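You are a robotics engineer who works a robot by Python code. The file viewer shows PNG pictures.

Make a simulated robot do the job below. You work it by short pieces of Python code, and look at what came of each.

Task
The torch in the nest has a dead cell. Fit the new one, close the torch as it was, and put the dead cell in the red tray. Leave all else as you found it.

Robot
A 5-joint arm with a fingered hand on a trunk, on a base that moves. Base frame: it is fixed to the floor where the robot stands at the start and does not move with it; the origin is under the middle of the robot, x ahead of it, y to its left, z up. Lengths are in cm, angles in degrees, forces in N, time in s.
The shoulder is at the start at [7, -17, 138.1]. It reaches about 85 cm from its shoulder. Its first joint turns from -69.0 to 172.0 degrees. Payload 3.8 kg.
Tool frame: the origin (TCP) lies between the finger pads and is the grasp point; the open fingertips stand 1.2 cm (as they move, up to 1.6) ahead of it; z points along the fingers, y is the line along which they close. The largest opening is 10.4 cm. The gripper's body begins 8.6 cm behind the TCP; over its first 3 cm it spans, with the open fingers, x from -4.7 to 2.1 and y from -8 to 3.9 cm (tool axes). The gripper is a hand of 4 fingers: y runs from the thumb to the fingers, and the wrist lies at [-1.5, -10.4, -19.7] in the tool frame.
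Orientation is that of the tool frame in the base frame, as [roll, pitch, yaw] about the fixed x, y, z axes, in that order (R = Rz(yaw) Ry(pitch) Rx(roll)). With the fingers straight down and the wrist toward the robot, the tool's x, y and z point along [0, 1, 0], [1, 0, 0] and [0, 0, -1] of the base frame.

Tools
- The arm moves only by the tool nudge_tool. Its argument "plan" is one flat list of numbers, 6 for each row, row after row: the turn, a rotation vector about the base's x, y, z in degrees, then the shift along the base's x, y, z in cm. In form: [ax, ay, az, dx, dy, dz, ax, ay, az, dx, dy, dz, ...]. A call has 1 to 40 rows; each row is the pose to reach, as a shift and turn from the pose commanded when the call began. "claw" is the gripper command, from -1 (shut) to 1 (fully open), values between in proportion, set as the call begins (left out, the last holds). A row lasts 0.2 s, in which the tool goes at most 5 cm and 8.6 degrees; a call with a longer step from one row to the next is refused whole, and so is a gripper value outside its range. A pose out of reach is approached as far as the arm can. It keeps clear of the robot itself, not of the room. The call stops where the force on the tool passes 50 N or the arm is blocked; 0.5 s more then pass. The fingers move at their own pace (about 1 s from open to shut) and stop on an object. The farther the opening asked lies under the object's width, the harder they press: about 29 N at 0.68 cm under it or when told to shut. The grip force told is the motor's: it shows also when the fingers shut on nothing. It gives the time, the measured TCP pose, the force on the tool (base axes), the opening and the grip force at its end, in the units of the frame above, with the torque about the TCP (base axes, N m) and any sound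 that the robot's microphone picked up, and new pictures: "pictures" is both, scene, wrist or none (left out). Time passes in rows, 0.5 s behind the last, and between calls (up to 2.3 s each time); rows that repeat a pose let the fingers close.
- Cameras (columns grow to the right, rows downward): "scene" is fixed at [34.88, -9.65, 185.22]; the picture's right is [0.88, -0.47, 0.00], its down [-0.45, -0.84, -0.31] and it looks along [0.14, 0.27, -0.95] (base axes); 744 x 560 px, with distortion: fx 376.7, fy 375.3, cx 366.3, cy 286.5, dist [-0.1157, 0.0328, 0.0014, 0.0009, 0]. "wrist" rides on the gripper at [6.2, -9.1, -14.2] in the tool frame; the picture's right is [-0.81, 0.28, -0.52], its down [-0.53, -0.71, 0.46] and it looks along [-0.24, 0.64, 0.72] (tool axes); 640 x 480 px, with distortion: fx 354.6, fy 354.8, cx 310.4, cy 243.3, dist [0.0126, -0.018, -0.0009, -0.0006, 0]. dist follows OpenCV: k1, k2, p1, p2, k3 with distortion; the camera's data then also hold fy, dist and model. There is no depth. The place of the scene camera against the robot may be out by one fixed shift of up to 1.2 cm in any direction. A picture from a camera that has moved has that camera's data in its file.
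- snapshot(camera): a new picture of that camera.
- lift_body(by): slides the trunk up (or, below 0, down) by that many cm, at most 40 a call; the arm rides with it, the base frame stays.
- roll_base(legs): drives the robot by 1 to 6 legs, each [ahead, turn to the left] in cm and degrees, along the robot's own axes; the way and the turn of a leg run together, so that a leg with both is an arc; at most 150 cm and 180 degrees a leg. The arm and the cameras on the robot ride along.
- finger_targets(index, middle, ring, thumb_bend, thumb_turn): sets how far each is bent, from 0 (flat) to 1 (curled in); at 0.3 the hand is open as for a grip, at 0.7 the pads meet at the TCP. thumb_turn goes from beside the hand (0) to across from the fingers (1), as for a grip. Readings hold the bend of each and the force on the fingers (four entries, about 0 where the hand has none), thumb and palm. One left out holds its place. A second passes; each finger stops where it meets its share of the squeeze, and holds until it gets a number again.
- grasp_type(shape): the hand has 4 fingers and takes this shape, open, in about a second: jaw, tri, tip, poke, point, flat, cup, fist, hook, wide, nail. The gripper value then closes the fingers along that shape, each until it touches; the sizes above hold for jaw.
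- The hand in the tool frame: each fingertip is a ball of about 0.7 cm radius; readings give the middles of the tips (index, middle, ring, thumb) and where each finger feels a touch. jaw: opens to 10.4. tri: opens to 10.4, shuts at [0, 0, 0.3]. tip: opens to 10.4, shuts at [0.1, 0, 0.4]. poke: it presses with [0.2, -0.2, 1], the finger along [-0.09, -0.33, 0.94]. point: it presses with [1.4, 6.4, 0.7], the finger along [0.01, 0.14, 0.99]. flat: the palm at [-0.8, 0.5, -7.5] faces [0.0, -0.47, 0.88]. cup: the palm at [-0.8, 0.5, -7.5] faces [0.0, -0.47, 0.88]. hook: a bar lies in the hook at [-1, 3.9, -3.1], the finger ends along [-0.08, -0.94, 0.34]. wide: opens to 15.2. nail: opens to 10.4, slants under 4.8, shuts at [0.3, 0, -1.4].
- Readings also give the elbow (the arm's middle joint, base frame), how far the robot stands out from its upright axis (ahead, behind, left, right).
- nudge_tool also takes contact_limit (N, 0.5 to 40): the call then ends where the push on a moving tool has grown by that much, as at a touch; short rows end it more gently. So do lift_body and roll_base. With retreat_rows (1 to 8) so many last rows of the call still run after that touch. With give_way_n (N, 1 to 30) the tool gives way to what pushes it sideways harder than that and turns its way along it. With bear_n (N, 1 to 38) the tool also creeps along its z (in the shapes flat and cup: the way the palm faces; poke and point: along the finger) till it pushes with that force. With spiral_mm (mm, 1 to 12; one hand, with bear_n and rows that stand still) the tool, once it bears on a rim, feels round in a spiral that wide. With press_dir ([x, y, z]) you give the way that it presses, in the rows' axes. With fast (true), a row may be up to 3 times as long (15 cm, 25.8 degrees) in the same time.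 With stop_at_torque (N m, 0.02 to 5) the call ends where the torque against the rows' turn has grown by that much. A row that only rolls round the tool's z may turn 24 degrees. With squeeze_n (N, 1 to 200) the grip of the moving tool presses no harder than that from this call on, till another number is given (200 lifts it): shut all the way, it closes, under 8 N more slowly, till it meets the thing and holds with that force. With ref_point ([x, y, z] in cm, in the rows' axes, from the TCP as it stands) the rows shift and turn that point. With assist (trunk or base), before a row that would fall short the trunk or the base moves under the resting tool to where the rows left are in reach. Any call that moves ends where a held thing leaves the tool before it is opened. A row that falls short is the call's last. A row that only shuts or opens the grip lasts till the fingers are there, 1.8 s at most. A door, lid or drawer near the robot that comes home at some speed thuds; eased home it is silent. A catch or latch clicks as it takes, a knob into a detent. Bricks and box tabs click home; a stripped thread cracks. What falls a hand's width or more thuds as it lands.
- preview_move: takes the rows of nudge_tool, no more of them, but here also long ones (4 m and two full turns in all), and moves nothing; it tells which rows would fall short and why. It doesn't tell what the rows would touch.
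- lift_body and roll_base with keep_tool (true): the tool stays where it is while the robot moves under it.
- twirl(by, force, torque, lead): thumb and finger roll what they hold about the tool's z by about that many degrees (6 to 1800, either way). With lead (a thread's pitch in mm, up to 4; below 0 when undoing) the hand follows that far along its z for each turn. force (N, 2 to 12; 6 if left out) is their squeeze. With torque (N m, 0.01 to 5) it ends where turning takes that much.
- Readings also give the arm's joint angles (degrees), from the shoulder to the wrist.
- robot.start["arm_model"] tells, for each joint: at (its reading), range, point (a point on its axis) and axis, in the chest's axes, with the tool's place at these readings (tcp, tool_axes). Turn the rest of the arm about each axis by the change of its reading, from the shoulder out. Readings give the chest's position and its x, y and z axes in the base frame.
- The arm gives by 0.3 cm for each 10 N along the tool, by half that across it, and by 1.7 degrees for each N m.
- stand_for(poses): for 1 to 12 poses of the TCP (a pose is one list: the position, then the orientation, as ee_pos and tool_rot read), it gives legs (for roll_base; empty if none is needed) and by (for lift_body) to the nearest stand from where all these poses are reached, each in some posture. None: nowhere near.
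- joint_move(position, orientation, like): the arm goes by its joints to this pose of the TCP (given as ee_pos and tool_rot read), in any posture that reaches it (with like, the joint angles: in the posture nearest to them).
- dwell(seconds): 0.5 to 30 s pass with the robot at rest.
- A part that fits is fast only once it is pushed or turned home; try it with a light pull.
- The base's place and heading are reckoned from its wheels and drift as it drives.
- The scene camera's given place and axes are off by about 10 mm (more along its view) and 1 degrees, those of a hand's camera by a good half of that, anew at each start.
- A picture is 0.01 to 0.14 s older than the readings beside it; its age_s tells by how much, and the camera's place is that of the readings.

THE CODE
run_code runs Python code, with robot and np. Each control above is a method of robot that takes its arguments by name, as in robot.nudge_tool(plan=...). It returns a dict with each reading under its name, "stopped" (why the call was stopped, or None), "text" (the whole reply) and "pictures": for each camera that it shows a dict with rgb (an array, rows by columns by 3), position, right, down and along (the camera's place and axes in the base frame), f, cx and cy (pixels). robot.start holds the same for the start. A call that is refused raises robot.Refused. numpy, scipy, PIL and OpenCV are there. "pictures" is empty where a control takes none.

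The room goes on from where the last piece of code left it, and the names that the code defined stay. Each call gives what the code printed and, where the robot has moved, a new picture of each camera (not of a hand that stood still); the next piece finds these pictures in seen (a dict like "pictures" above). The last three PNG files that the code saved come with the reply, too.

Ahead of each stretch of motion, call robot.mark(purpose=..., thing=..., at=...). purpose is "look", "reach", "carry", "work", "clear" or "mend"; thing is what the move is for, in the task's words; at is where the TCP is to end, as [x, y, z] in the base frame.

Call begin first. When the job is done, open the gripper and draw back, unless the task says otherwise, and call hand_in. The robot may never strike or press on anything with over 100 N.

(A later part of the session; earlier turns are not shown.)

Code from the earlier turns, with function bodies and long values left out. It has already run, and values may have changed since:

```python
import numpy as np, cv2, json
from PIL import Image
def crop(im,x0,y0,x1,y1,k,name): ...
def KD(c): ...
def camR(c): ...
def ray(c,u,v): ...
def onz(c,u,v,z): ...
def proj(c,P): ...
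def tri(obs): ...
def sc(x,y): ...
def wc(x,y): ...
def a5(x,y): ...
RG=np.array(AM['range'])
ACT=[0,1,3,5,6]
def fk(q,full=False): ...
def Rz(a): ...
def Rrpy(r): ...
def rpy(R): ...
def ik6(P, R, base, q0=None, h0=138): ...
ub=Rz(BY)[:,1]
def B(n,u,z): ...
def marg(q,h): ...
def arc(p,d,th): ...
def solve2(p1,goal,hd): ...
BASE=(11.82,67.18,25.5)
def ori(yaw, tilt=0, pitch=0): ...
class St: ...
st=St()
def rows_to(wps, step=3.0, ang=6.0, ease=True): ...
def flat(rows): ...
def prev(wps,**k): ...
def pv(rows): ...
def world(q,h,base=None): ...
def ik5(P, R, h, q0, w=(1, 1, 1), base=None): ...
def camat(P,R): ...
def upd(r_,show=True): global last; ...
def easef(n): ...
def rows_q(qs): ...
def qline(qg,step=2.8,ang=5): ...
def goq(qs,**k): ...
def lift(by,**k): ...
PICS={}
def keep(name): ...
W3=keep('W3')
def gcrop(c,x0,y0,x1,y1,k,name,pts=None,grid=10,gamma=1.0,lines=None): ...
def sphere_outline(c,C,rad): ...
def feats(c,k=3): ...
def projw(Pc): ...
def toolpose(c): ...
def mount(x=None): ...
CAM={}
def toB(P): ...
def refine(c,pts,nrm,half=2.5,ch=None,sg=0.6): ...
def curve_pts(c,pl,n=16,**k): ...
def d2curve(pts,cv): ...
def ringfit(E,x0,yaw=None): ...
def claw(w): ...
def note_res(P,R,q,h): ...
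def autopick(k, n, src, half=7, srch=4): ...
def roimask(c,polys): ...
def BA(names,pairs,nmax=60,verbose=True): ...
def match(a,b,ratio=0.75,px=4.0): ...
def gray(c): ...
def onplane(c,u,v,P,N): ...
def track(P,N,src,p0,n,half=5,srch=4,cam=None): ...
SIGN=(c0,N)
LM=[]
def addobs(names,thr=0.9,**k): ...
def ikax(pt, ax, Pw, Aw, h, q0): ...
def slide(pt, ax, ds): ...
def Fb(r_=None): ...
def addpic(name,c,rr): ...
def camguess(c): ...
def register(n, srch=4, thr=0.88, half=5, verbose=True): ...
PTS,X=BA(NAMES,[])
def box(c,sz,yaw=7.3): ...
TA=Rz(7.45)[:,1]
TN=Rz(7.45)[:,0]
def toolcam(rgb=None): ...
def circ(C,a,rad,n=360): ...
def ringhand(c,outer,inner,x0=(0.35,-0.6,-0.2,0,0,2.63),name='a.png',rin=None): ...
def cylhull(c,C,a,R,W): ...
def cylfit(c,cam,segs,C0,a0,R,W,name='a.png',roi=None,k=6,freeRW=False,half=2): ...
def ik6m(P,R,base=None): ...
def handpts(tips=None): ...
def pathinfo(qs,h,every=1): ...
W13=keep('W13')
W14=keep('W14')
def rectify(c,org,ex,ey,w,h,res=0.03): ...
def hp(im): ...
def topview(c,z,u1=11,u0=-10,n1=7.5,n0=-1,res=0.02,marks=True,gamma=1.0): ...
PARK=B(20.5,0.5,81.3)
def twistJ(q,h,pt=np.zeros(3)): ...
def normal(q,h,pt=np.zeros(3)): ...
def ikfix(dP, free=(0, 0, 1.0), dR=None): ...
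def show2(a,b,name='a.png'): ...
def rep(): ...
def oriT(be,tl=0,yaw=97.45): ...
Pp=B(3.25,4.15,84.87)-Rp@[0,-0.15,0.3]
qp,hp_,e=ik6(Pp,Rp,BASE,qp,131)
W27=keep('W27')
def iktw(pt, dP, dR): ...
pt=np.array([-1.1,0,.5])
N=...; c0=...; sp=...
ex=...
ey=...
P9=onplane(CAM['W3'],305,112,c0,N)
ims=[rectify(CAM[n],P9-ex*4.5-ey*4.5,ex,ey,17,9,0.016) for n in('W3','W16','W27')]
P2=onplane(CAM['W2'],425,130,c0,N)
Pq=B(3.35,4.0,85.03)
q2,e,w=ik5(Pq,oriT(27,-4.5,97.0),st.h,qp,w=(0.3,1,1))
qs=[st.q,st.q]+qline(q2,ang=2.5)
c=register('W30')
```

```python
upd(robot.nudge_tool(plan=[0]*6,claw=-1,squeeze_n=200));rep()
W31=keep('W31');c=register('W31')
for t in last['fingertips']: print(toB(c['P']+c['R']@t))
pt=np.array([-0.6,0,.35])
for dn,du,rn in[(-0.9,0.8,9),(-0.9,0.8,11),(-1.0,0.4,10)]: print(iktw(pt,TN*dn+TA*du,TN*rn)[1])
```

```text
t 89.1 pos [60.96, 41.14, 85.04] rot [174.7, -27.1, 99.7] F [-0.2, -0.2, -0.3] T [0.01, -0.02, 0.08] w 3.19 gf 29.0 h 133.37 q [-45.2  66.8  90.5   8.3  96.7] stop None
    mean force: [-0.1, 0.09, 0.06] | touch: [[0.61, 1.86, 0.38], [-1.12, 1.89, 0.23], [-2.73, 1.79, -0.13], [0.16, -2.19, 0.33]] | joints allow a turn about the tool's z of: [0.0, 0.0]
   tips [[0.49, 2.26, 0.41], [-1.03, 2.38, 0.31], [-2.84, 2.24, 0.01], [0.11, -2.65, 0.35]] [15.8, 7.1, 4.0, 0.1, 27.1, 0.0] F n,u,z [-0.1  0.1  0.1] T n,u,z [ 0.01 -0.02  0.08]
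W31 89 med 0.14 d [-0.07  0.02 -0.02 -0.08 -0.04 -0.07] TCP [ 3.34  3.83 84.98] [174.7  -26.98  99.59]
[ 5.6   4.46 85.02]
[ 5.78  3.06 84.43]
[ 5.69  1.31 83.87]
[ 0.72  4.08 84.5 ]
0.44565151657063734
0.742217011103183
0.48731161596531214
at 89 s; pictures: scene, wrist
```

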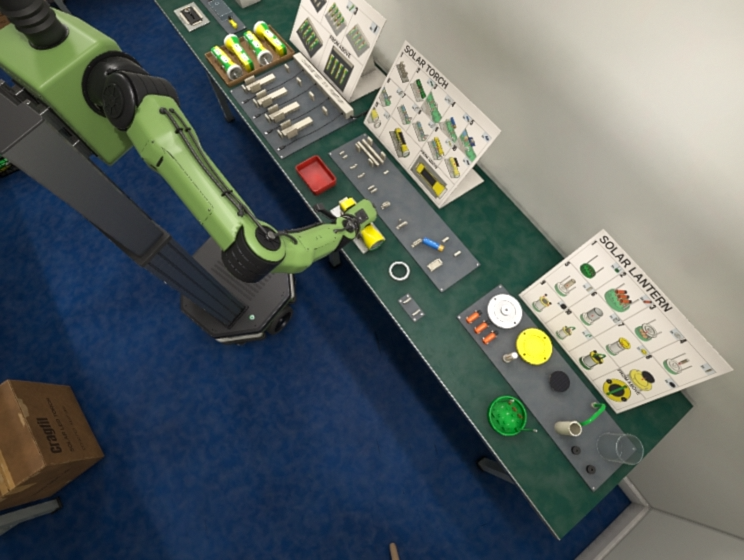

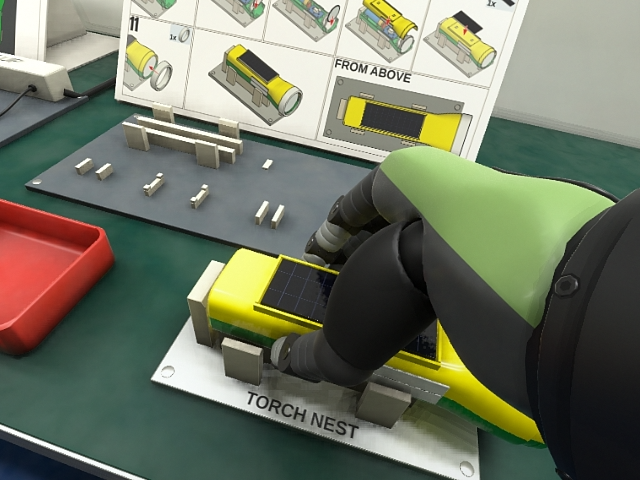

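```python
robot.mark(purpose="work",thing="upper shell, prised from the lower",at=[float(v) for v in (st.P-TN*0.5+TA*1.1+[0,0,0.3]).round(1)])
Z=np.array([0,0,1.])
tw=[(0.1,0.3,0.6,0.4),(0.25,0.6,1.6,1.0),(0.4,0.85,3,1.7),(0.5,1.0,4.6,2.3),(0.5,1.1,6.2,2.9),(0.5,1.1,7.8,3.4),(0.5,1.1,9.4,3.8),(0.5,1.1,11,4.2)]
sol=[iktw(pt,-TN*a+TA*b,TN*c_-Z*d) for a,b,c_,d in tw];print([round(x[1],2) for x in sol])
goq([x[0] for x in sol]);rep()
W32=keep('W32');c=register('W32')
for t in last['fingertips']: print(toB(c['P']+c['R']@t))
Image.fromarray(np.hstack([gcrop(W31,180,230,340,400,4,None,grid=20,gamma=.8),gcrop(W32,180,230,340,400,4,None,grid=20,gamma=.8)])).save('a.png')
```

```text
[np.float64(-0.06), np.float64(-0.18), np.float64(-0.29), np.float64(-0.34), np.float64(-0.31), np.float64(-0.26), np.float64(-0.18), np.float64(-0.09)]
t 91.2 pos [60.8, 41.57, 84.94] rot [174.6, -37.1, 95.7] F [6.0, -10.6, 1.9] T [-0.19, -0.02, 0.07] w 3.1 gf 29.3 h 133.47 q [-42.7  62.2  85.8  16.6 101.8] stop None
    touch: [[0.62, 2.05, 0.33], [-1.11, 2.03, 0.34], [-2.68, 1.92, -0.09], [-0.31, -2.11, 0.17]] | joints allow a turn about the tool's z of: [0.0, 0.0]
   tips [[0.62, 2.39, 0.38], [-1.1, 2.39, 0.43], [-2.77, 2.56, -0.02], [-0.26, -2.47, 0.13]] [15.3, 10.4, 5.5, 0.1, 26.5, 0.0] F n,u,z [  4.6 -11.3   1.9] T n,u,z [-0.19  0.    0.07]
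W32 89 med 0.15 d [-0.03  0.01 -0.1  -0.   -0.04 -0.03] TCP [ 3.15  4.28 84.87] [174.58 -37.16  95.59]
[ 5.58  4.8  85.12]
[ 5.55  3.46 84.05]
[ 5.64  1.85 83.41]
[ 0.71  4.35 84.43]
at 91 s; pictures: scene, wrist, a.png
```

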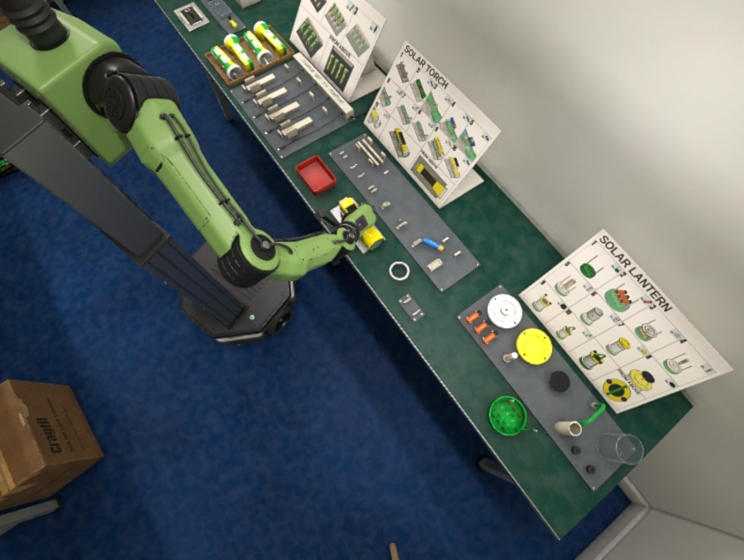

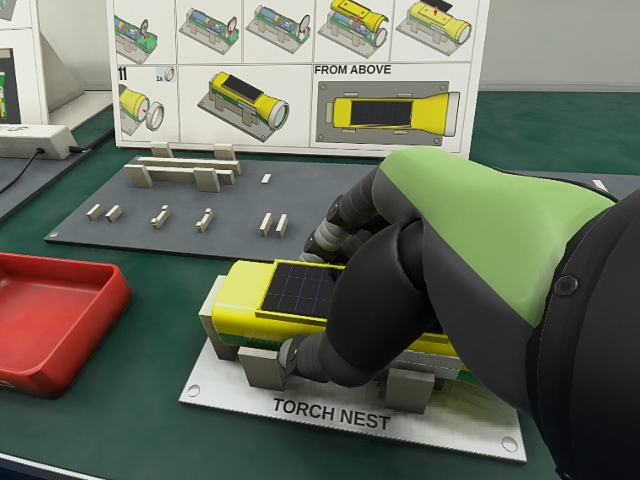

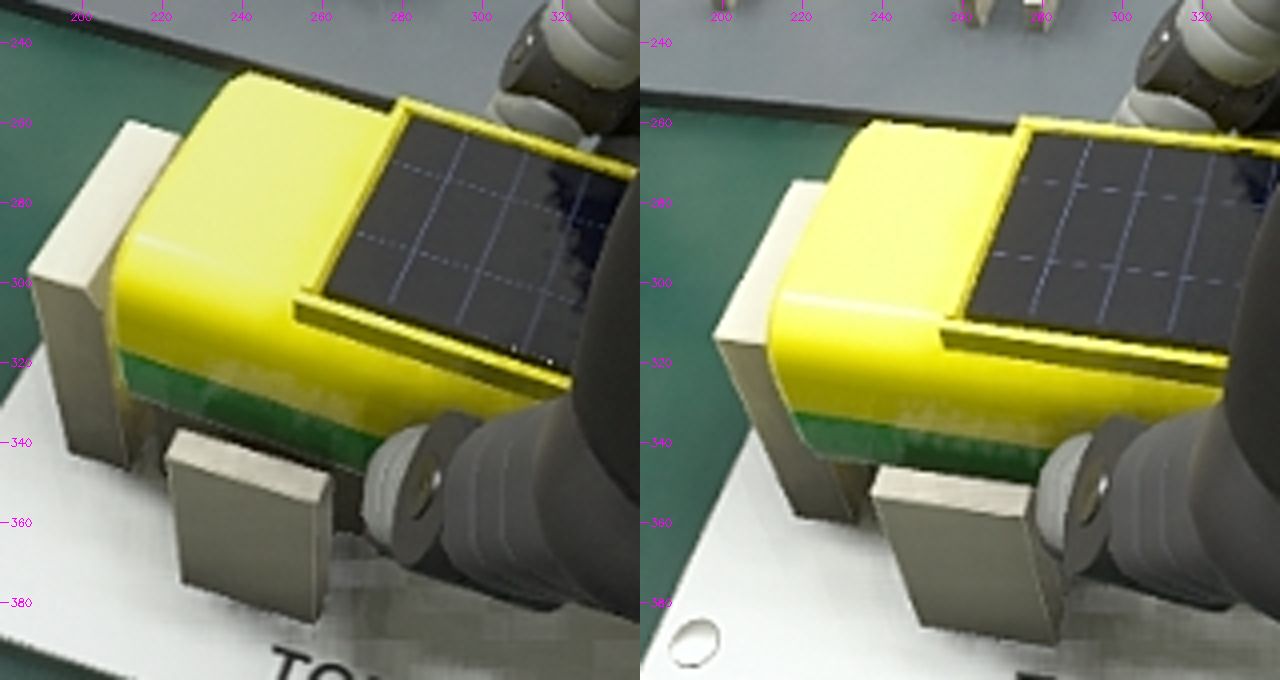

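```python
gcrop(W13,40,0,220,60,6,'a.png',gamma=.7)
gcrop(W14,40,0,220,60,6,'b.png',gamma=.7)
Image.fromarray(np.hstack([gcrop(W3,175,110,225,155,11,None,grid=0),gcrop(W27,265,100,315,145,11,None,grid=0)])).save('c.png')
```

```text
at 91 s; pictures: a.png, b.png, c.png
```

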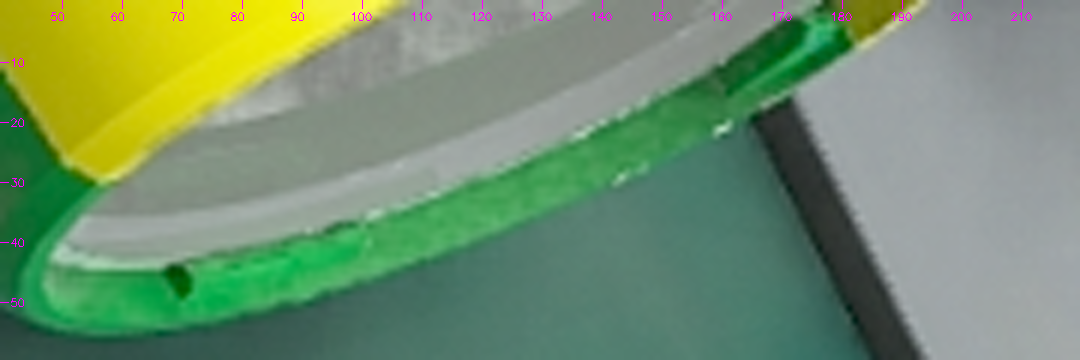

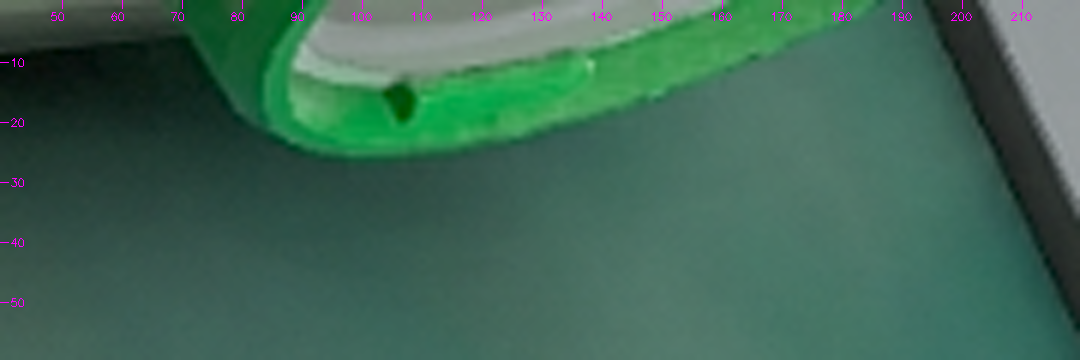

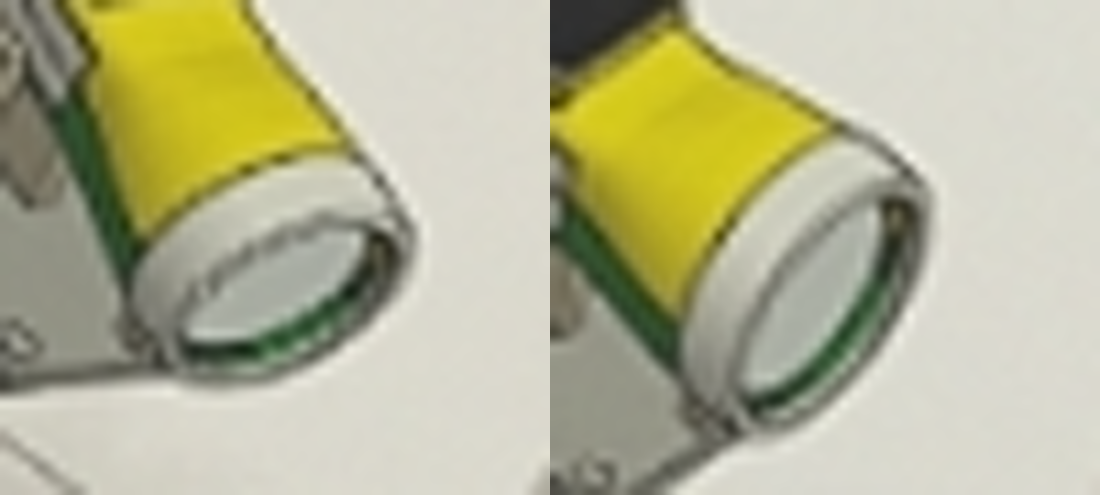

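```python
tw=[(0.15,1.3,0.4),(0.3,2.6,0.8),(0.35,3.9,1.2),(0.35,5.2,1.7)]
sol=[iktw(pt,TA*b,TN*c_-Z*d) for b,c_,d in tw];print([round(x[1],2) for x in sol])
goq([x[0] for x in sol]);rep()
W33=keep('W33');c=register('W33')
for t in last['fingertips']: print(toB(c['P']+c['R']@t))
Image.fromarray(np.hstack([gcrop(W32,180,230,340,400,4,None,grid=20,gamma=.8),gcrop(W33,180,230,340,400,4,None,grid=20,gamma=.8)])).save('a.png')
```

```text
[np.float64(0.07), np.float64(0.15), np.float64(0.22), np.float64(0.25)]
t 92.2 pos [60.56, 41.81, 85.14] rot [175.1, -42.5, 93.3] F [6.7, -11.7, -0.5] T [-0.15, -0.16, 0.17] w 3.01 gf 29.3 h 133.47 q [-41.4  60.1  83.   21.2 104.9] stop None
    touch: [[0.64, 1.75, 0.42], [-1.09, 2.04, 0.37], [-2.73, 2.15, -0.05], [-0.41, -2.14, 0.13]] | joints allow a turn about the tool's z of: [0.0, 0.0] | heard: pop
   tips [[0.66, 2.14, 0.33], [-1.03, 2.5, 0.34], [-2.8, 2.64, -0.01], [-0.47, -2.5, 0.17]] [14.3, 11.1, 5.1, 0.0, 24.7, 0.0] F n,u,z [  5.1 -12.5  -0.5] T n,u,z [-0.17 -0.14  0.17]
W33 94 med 0.17 d [-0.02 -0.08 -0.06 -0.18 -0.08 -0.07] TCP [ 3.    4.39 85.06] [175.   -42.32  93.39]
[ 5.19  4.84 85.4 ]
[ 5.47  3.55 84.28]
[ 5.48  2.   83.35]
[ 0.52  4.46 84.46]
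at 92 s; pictures: scene, wrist, a.png
```

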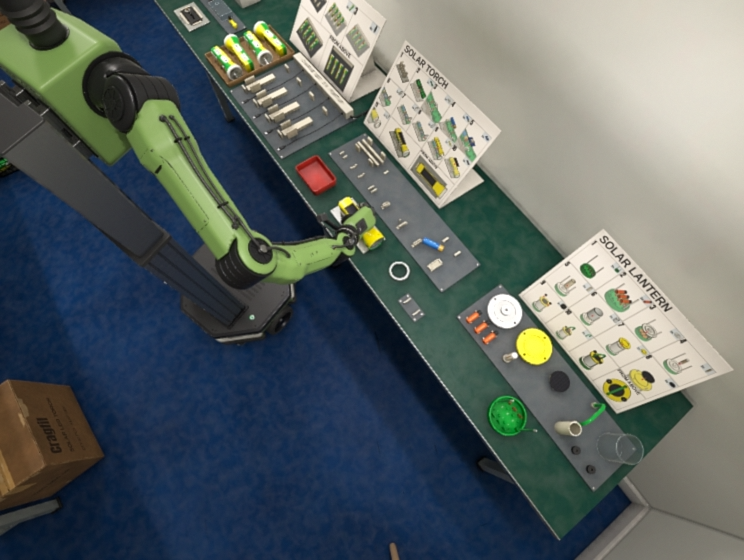

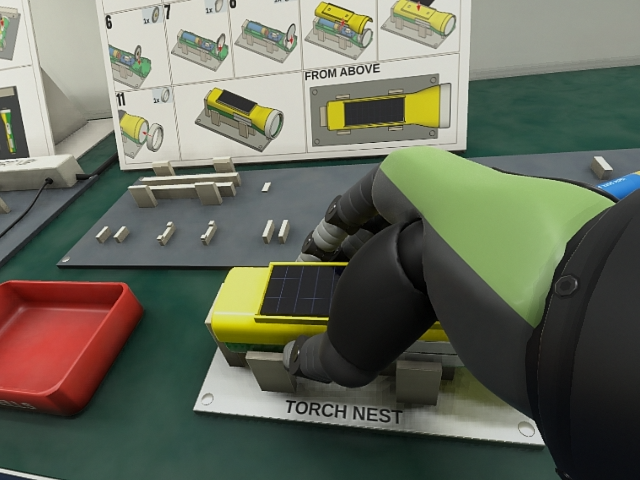

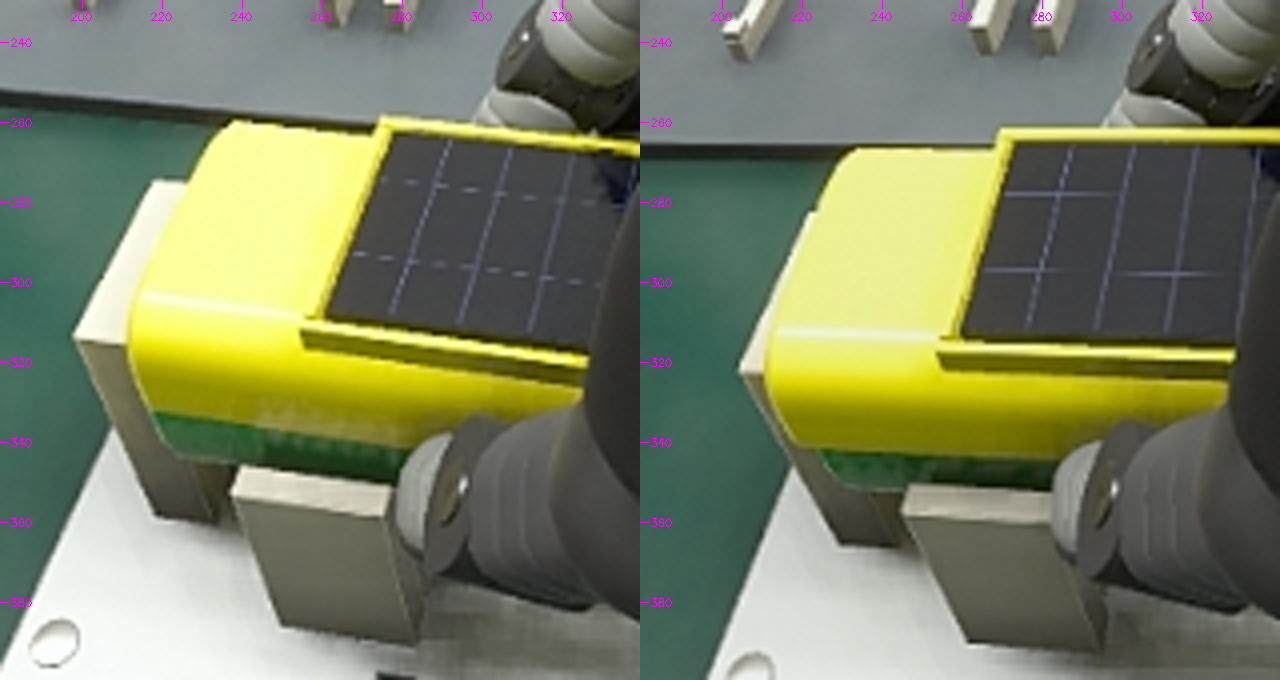

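```python
robot.mark(purpose="clear",thing="upper shell, now loose",at=[float(v) for v in B(3.3,3.0,89).round(1)])
sol=[iktw(pt,-TA*a+TN*b,Z*d) for a,b,d in[(0.35,0.1,0.2),(0.7,0.25,0.4)]];print([round(x[1],2) for x in sol])
goq([x[0] for x in sol]);rep()
upd(robot.nudge_tool(plan=[0]*6,claw=claw(7.0)));rep()
W34=keep('W34');c=register('W34')
gcrop(W34,180,230,500,420,4,'a.png',grid=20,gamma=.8)
```

```text
[np.float64(0.13), np.float64(0.3)]
t 92.8 pos [60.7, 41.69, 85.59] rot [175.3, -43.0, 94.0] F [0.8, -4.5, -1.6] T [-0.05, 0.01, 0.22] w 2.99 gf 28.7 h 133.48 q [-41.5  60.9  82.2  22.9 105.7] stop None
    touch: [[0.68, 1.75, 0.37], [-1.19, 2.0, 0.25], [-2.78, 2.02, -0.18], [0.05, -2.1, 0.12]] | joints allow a turn about the tool's z of: [0.0, 0.0]
   tips [[0.66, 2.14, 0.33], [-1.2, 2.45, 0.42], [-2.82, 2.47, 0.06], [-0.19, -2.49, 0.24]] [15.3, 9.2, 3.2, 0.0, 25.0, 0.1] F n,u,z [ 0.2 -4.6 -1.6] T n,u,z [-0.05  0.02  0.22]
t 95.0 pos [60.66, 41.72, 85.64] rot [175.2, -43.1, 94.1] F [-0.8, 0.1, 0.0] T [-0.01, 0.0, 0.04] w 6.94 gf 0.2 h 133.41 q [-41.5  60.9  82.2  22.9 105.8] stop None
    mean force: [0.49, -0.63, -0.28] | joints allow a turn about the tool's z of: [0.0, 0.0]
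   tips [[0.61, 4.17, 0.34], [-1.08, 4.16, 0.38], [-2.84, 4.27, -0.03], [-0.07, -4.38, 0.4]] [0.0, 0.0, 0.0, 0.1, 0.0, 0.1] F n,u,z [ 0.4 -0.7 -0.3] T n,u,z [-0.01  0.    0.04]
W34 89 med 0.15 d [ 0.01 -0.02 -0.09 -0.07  0.03 -0.15] TCP [ 3.05  4.24 85.52] [175.31 -42.97  93.76]
at 95 s; pictures: scene, wrist, a.png
```

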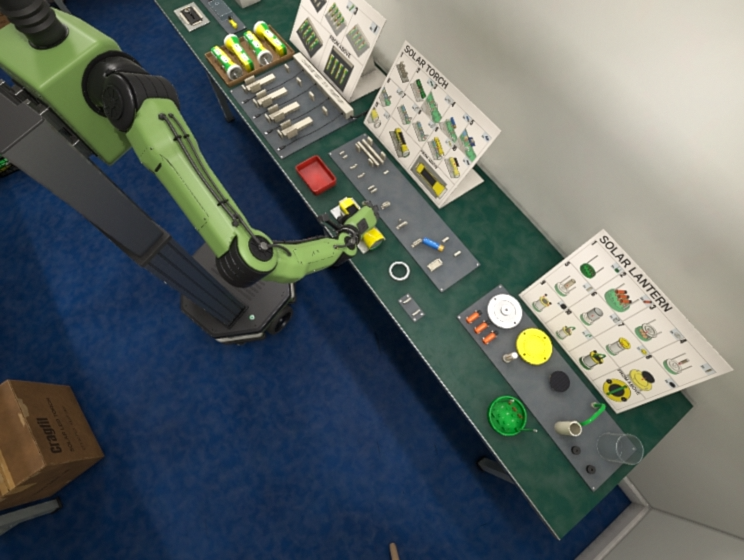

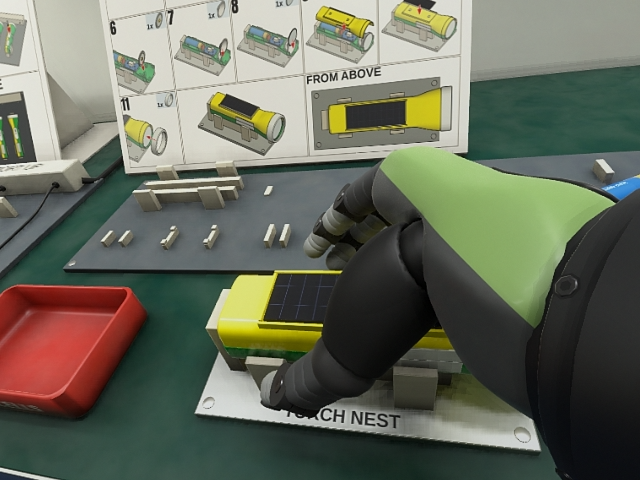

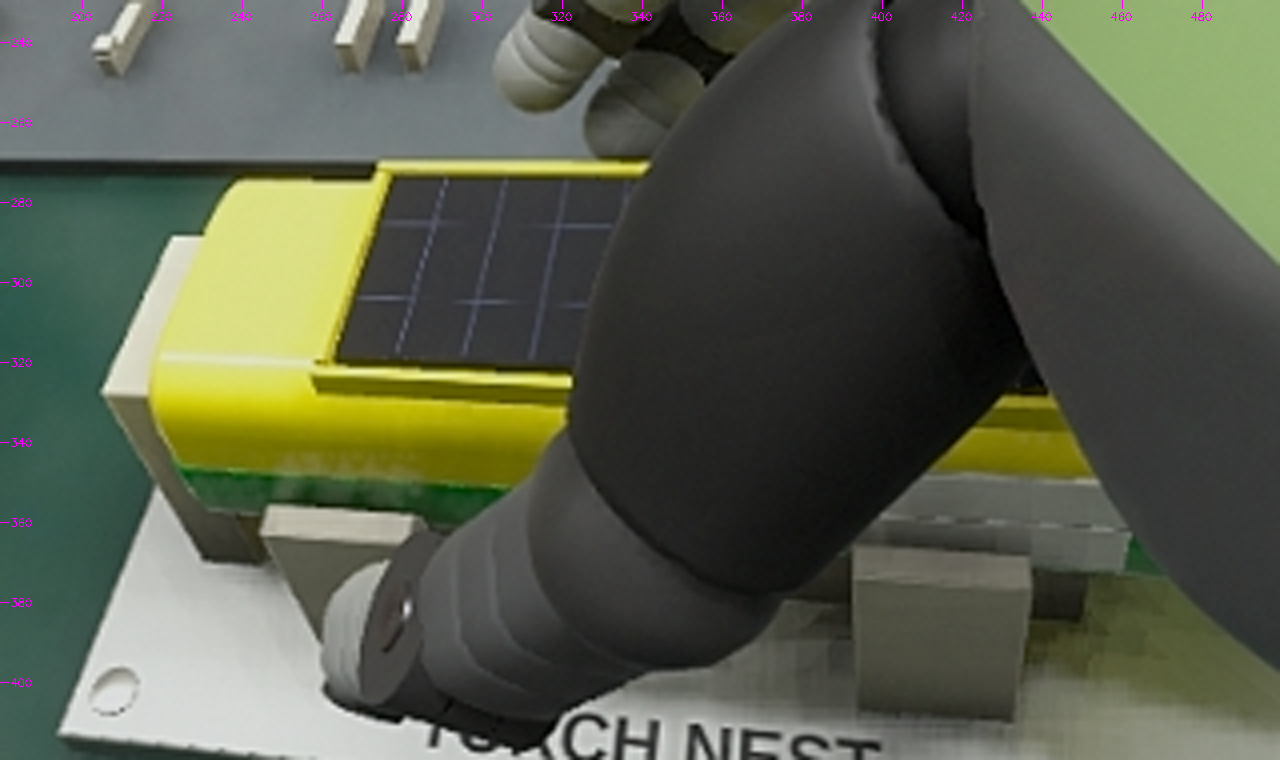

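```python
Rg=oriT(5,0,97.0);Pg=B(3.25,2.6,85.55)
qg2,hg2,e=ik6(Pg,Rg,BASE,[-52,80,0,105,0,-22,97],132);print(qg2,hg2,e)
pathinfo(qline(qg2,ang=5),st.h)
robot.mark(purpose="reach",thing="loose upper shell",at=[float(v) for v in Pg.round(1)])
goq(qline(qg2,ang=5));rep()
W35=keep('W35');c=register('W35')
for t in last['fingertips']: print(toB(c['P']+c['R']@t))
Image.fromarray(topview(c,86.4,n1=7,n0=-1,gamma=.7)).save('b.png')
gcrop(W35,140,200,500,470,3,'a.png',grid=20,gamma=.8)
```

```text
[-51.94  79.25   0.   105.8    0.   -23.1   96.97] 132.8404292319715 3.202188570776862e-14
tcp [ 3.3  4.2 85.5] cam [-7.1  0.8 99.8] body zmin 88.6 tips zmin 83.9 elbow [-29.  -9. 120.]
tcp [ 3.5  3.9 85.4] cam [ -6.6   1.6 100. ] body zmin 89.2 tips zmin 83.9 elbow [-28. -10. 121.]
tcp [ 3.8  3.6 85.3] cam [ -6.1   2.7 100.3] body zmin 90.0 tips zmin 84.1 elbow [-27. -10. 122.]
tcp [ 3.9  3.3 85.3] cam [ -5.7   3.9 100.5] body zmin 91.0 tips zmin 84.3 elbow [-26. -11. 123.]
tcp [ 3.8  3.1 85.4] cam [ -5.6   5.1 100.6] body zmin 92.0 tips zmin 84.7 elbow [-25. -11. 125.]
tcp [ 3.6  2.9 85.6] cam [ -5.6   6.1 100.7] body zmin 92.9 tips zmin 85.1 elbow [-24. -11. 126.]
tcp [ 3.4  2.7 85.9] cam [ -5.7   7.  100.8] body zmin 93.7 tips zmin 85.4 elbow [-23. -11. 127.]
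tcp [ 3.2  2.6 86.1] cam [ -5.9   7.5 100.8] body zmin 94.3 tips zmin 85.6 elbow [-23. -11. 127.]
t 97.2 pos [61.18, 40.16, 86.17] rot [179.8, -5.5, 96.9] F [-0.5, -0.8, 0.0] T [0.03, 0.02, 0.02] w 6.94 gf 0.0 h 133.41 q [-51.6  78.9 105.9 -23.   96.9] stop None
    joints allow a turn about the tool's z of: [0.0, -20.0]
   tips [[0.61, 4.17, 0.34], [-1.08, 4.16, 0.38], [-2.84, 4.27, -0.03], [-0.07, -4.38, 0.4]] [0.0, 0.0, 0.0, 0.0, 0.1, 0.0] F n,u,z [-0.6 -0.7  0. ] T n,u,z [0.03 0.02 0.02]
W35 88 med 0.15 d [ 0.07  0.01  0.02 -0.06  0.02 -0.  ] TCP [ 3.38  2.73 86.22] [179.83  -5.39  96.89]
[ 7.56  3.36 85.95]
[ 7.54  1.68 85.75]
[ 7.65 -0.11 86.  ]
[-0.99  2.71 85.8 ]
at 97 s; pictures: scene, wrist, b.png, a.png
```

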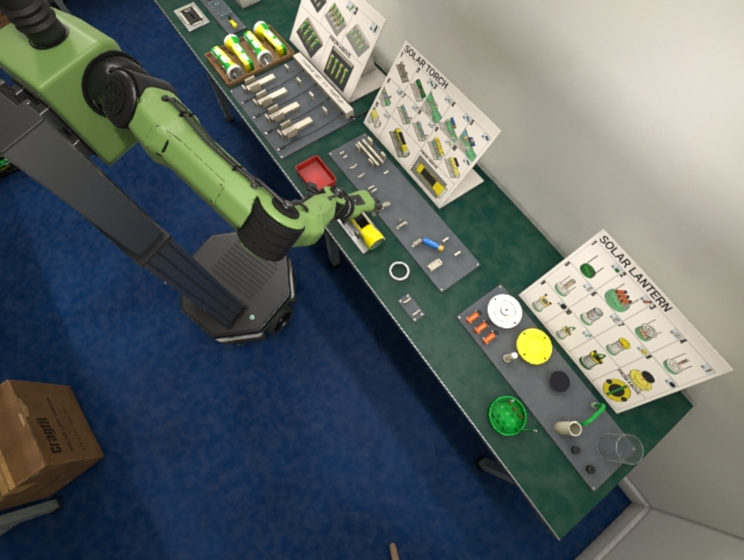

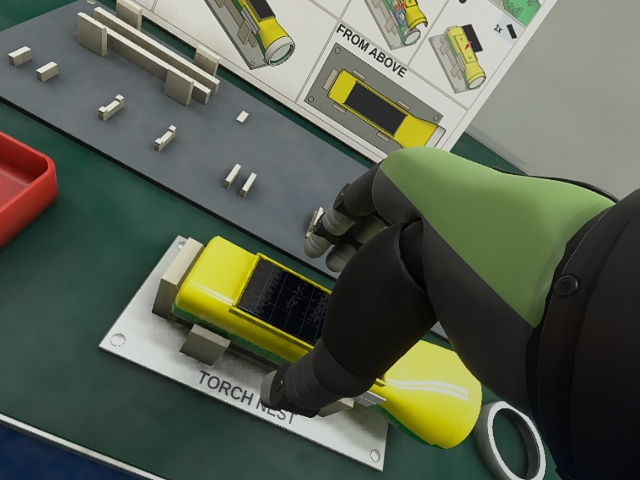

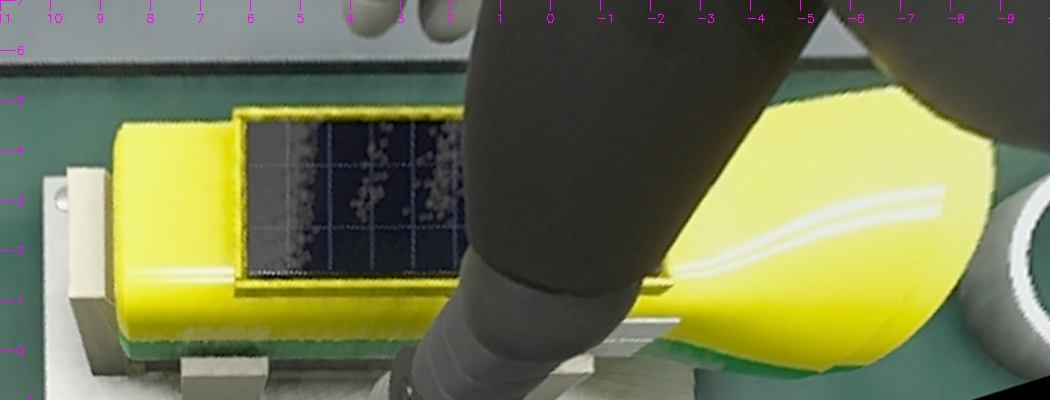

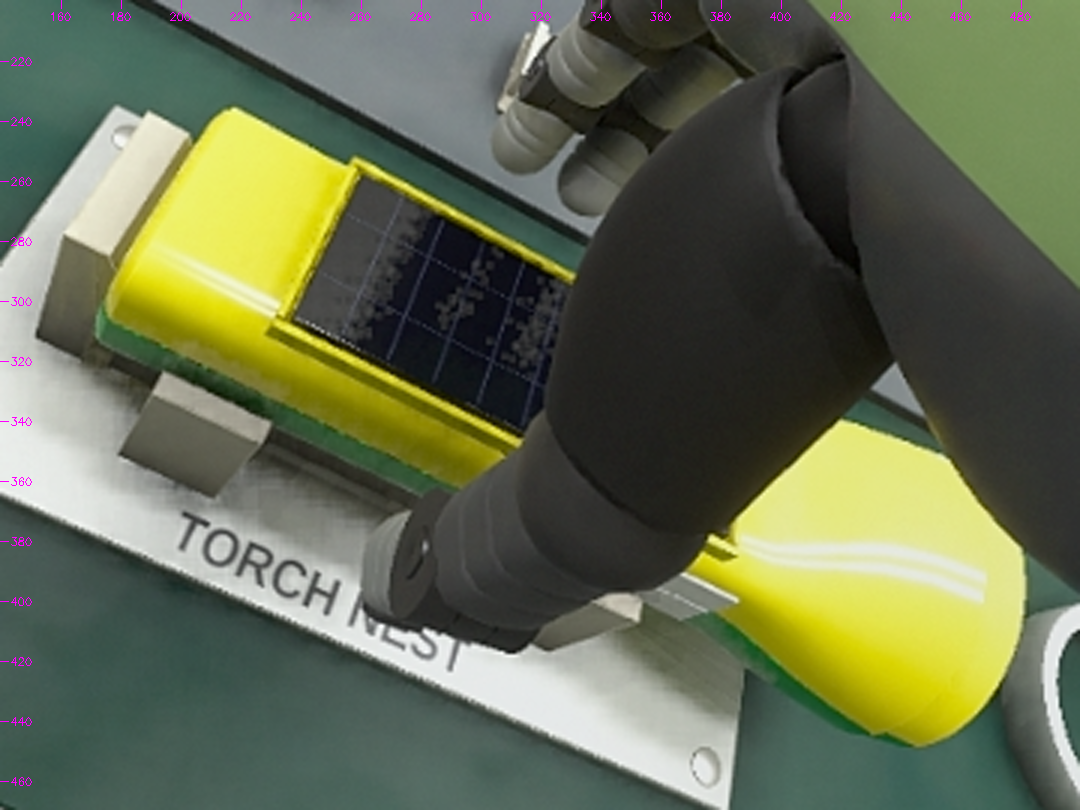

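```python
lift(-0.62)
upd(robot.nudge_tool(plan=[0]*6,claw=-1,squeeze_n=12));rep()
W36=keep('W36');c=register('W36')
robot.mark(purpose="carry",thing="upper shell to the parts board",at=[float(v) for v in PARK.round(1)])
lift(0.8,contact_limit=5);rep()
W37=keep('W37');c=register('W37')
show2(W36,W37)
```

```text
t 97.9 pos [61.08, 40.19, 85.63] rot [179.8, -5.6, 96.9] F [0.6, 0.6, -0.7] T [-0.01, 0.0, 0.02] w 6.94 gf 0.1 h 132.81 q [-51.7  79.  105.9 -22.9  97. ] stop None
t 100.0 pos [61.07, 40.19, 85.65] rot [179.8, -5.6, 97.0] F [-0.4, 0.7, 0.3] T [-0.01, 0.02, 0.04] w 3.49 gf 11.7 h 132.83 q [-51.6  79.  105.8 -22.9  96.9] stop None
    mean force: [0.28, 0.06, 0.1] | touch: [[0.64, 1.84, 0.4], [-1.13, 1.8, 0.39], [-2.72, 1.74, 0.07], [0.06, -2.17, 0.3]] | joints allow a turn about the tool's z of: [0.0, 0.0]
   tips [[0.6, 2.29, 0.36], [-1.07, 2.22, 0.4], [-2.78, 2.22, 0.03], [0.14, -2.73, 0.39]] [5.9, 3.9, 2.2, 0.0, 11.7, 0.0] F n,u,z [0.3 0.  0.1] T n,u,z [-0.01  0.02  0.04]
W36 86 med 0.12 d [ 0.02 -0.06  0.01 -0.1   0.06 -0.01] TCP [ 3.37  2.7  85.66] [179.86  -5.42  96.93]
t 101.1 pos [61.26, 40.09, 86.33] rot [179.9, -5.6, 96.9] F [-0.5, 0.7, 0.7] T [-0.02, 0.0, -0.03] w 3.44 gf 12.0 h 133.43 q [-51.8  79.4 106.  -23.1  97.4] stop None
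    touch: [[0.56, 1.8, 0.4], [-1.08, 1.76, 0.42], [-2.75, 1.74, 0.08], [0.16, -2.22, 0.3]]
   tips [[0.6, 2.29, 0.36], [-1.07, 2.22, 0.4], [-2.78, 2.22, 0.03], [0.14, -2.73, 0.39]] [6.4, 3.4, 1.7, 0.1, 11.5, 0.0] F n,u,z [-0.4  0.8  0.7] T n,u,z [-0.02  0.   -0.03]
W37 85 med 0.12 d [-0.01  0.05  0.07 -0.1   0.03 -0.02] TCP [ 3.41  2.75 86.41] [179.92  -5.42  96.84]
at 101 s; pictures: scene, wrist, a.png
```

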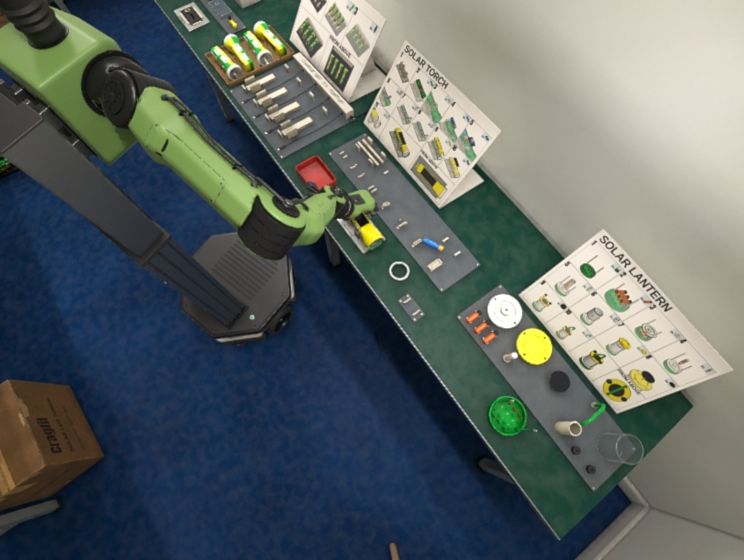

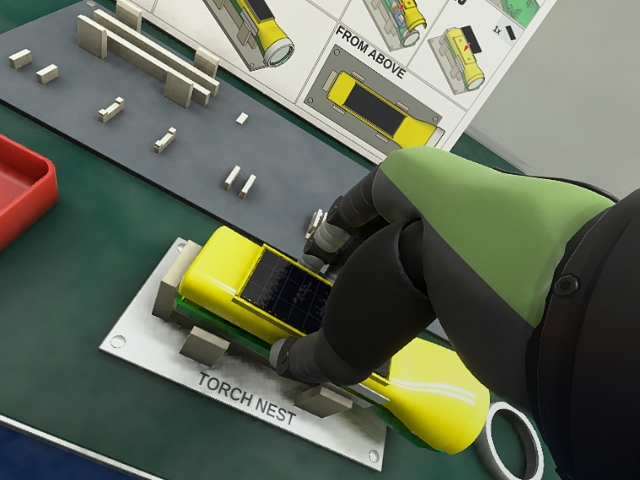

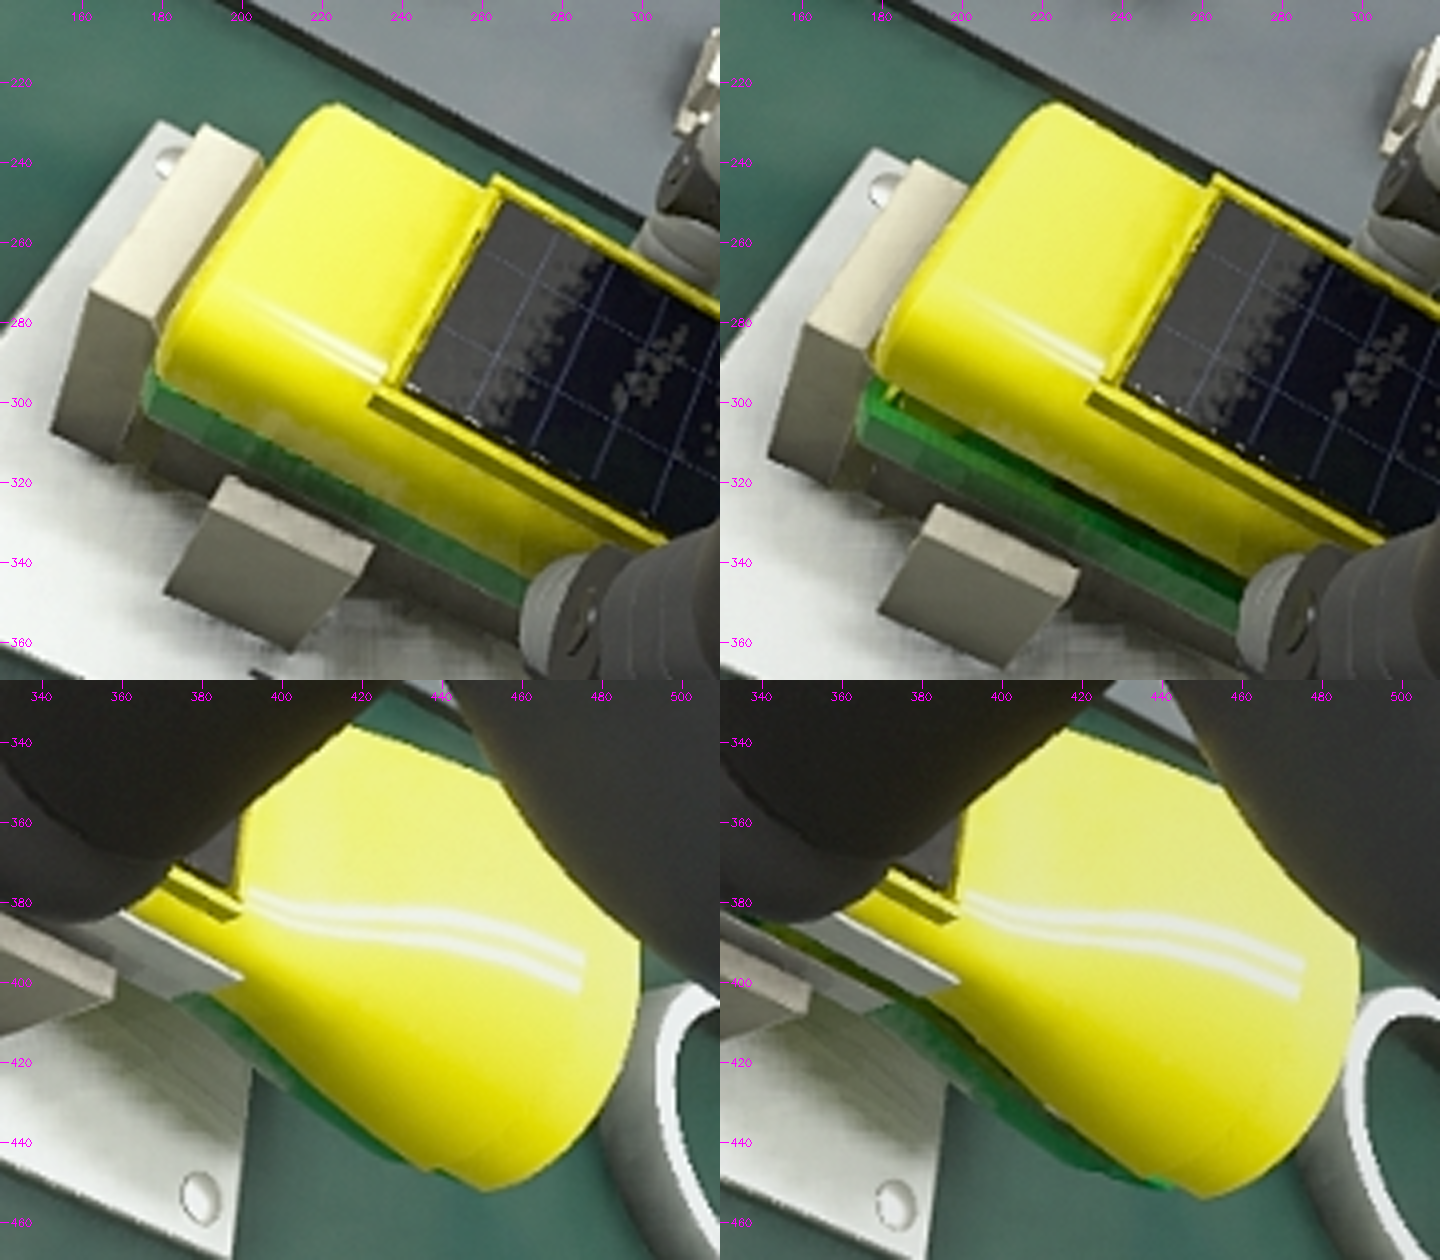

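```python
import inspect
print(toB(st.P),rpy(st.R),st.h,st.q)
print(RG[ACT])
print(last['text'])
```

```text
[ 3.41  2.69 86.33] [179.9  -5.6  96.9] 133.43 [-51.8  79.4   0.  106.    0.  -23.1  97.4]
[[ -66.  170.]
 [ -23.  147.]
 [   2.  144.]
 [-115.  115.]
 [-172.  172.]]
t: 101.1
ee_pos: [61.26, 40.09, 86.33]
tool_rot: [179.9, -5.6, 96.9]
wrist_force: [-0.5, 0.7, 0.7]
torque: [-0.02, 0.0, -0.03]
grip_width: 3.44
grip_force: 12.0
shape: jaw
bend: [0.58, 0.58, 0.59, 0.55, 1.0]
finger forces: [6.4, 3.4, 1.7, 0.1, 11.5, 0.0]
fingertips: [[0.6, 2.29, 0.36], [-1.07, 2.22, 0.4], [-2.78, 2.22, 0.03], [0.14, -2.73, 0.39]]
touch: [[0.56, 1.8, 0.4], [-1.08, 1.76, 0.42], [-2.75, 1.74, 0.08], [0.16, -2.22, 0.3]]
joint angles: [-51.8, 79.4, 0.0, 106.0, 0.0, -23.1, 97.4]
elbow: [36.94, 23.39, 127.44]
trunk travel left (down, up): [-78.9, 15.1]
robot x, y, heading: [11.77, 67.13, 25.6]
stands out: [38.5, 27.2, 30.9, 57.0]
chest position: [11.89, 67.07, 133.43]
chest axes: [[0.9025, 0.4307, 0.0001], [-0.4307, 0.9025, 0.0003], [0.0001, -0.0004, 1.0]]
at 101 s; pictures: none, as the robot has not moved
```

```python
Image.fromarray(cv2.resize(PICS['W37']['rgb'],None,fx=2,fy=2,interpolation=cv2.INTER_CUBIC)).save('a.png')
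for k in PICS:
    c=PICS[k]
    if 'P' in c: print(k,toB(c['P']).round(1),np.round(rpy(c['R'])), k in CAM)
s=robot.snapshot(camera='scene')
c=s['pictures']['scene'] if 'pictures' in s else s
Image.fromarray(cv2.resize(c['rgb'],None,fx=2,fy=2,interpolation=cv2.INTER_CUBIC)).save('b.png')
```

```text
W2 [  4.5  19.6 102.8] [-180.    0.  115.] True
W3 [  6.1  -2.4 100.1] [178.   0. 101.] True
W4 [-0.1 -9.  94.2] [-180.   -0.   97.] True
W5 [ 3.9 -7.9 89. ] [180.  -0.  97.] True
W6 [ 3.8 -7.9 84.3] [-180.   -0.   97.] True
W7 [ 3.7 -8.7 84.2] [180.  -0.  97.] True
W8 [ 4.4 -8.1 84.2] [178.  -0.  97.] True
W9 [ 4.6 -8.5 84.1] [176.  -0.  97.] True
W10 [ 4.2 -9.1 84.2] [179.   0.  97.] True
W1 [-11.   -9.4 102.8] [180.  -0. 155.] True
W11 [  4.3 -11.6  84.3] [178.   0.  97.] True
W12 [ 14.6 -22.4  85. ] [170.  -1.  97.] True
W13 [  6.  -21.8  83.5] [-180.   31.  108.] False
W14 [  5.9 -21.7  81.4] [-180.   31.  108.] False
W15 [  5.8 -21.7  81.4] [-180.   31.  108.] True
W16 [ 3.2  2.7 90.9] [-180.    0.   97.] True
W17 [ 3.2  2.6 85.4] [-180.    0.   97.] True
W18 [ 3.2  2.6 85.4] [-180.    0.   97.] True
W19 [ 3.2  2.6 85.4] [-180.    0.   97.] True
W20 [ 3.3  2.6 86.1] [-180.    0.   97.] True
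W21 [ 3.2  2.7 85.6] [-180.    0.   97.] True
W22 [ 3.6  2.7 85.8] [-179.   -0.   97.] True
W23 [ 4.   2.6 85.6] [-179.   -0.   97.] True
W24 [ 4.1  2.5 86.2] [-179.    0.   97.] True
W25 [ 3.6  2.8 85.6] [180.   1.  96.] True
W26 [ 3.5  2.8 85.8] [180.   0.  96.] True
W27 [ 3.3  3.9 88. ] [175. -27.  99.] True
W28 [ 3.2  3.8 85.2] [175. -27. 100.] True
W29 [ 2.8  3.8 85.4] [175. -34. 100.] True
W30 [ 3.3  3.8 85. ] [175. -27. 100.] True
W31 [ 3.2  3.8 85. ] [175. -27. 100.] True
W32 [ 3.1  4.2 84.9] [175. -37.  96.] True
W33 [ 2.9  4.5 85.1] [175. -42.  93.] True
W34 [ 3.   4.4 85.6] [175. -43.  94.] True
W35 [ 3.3  2.8 86.2] [180.  -6.  97.] True
W36 [ 3.2  2.8 85.6] [180.  -6.  97.] True
W37 [ 3.4  2.7 86.3] [180.  -6.  97.] True
at 101 s; pictures: a.png, b.png
```

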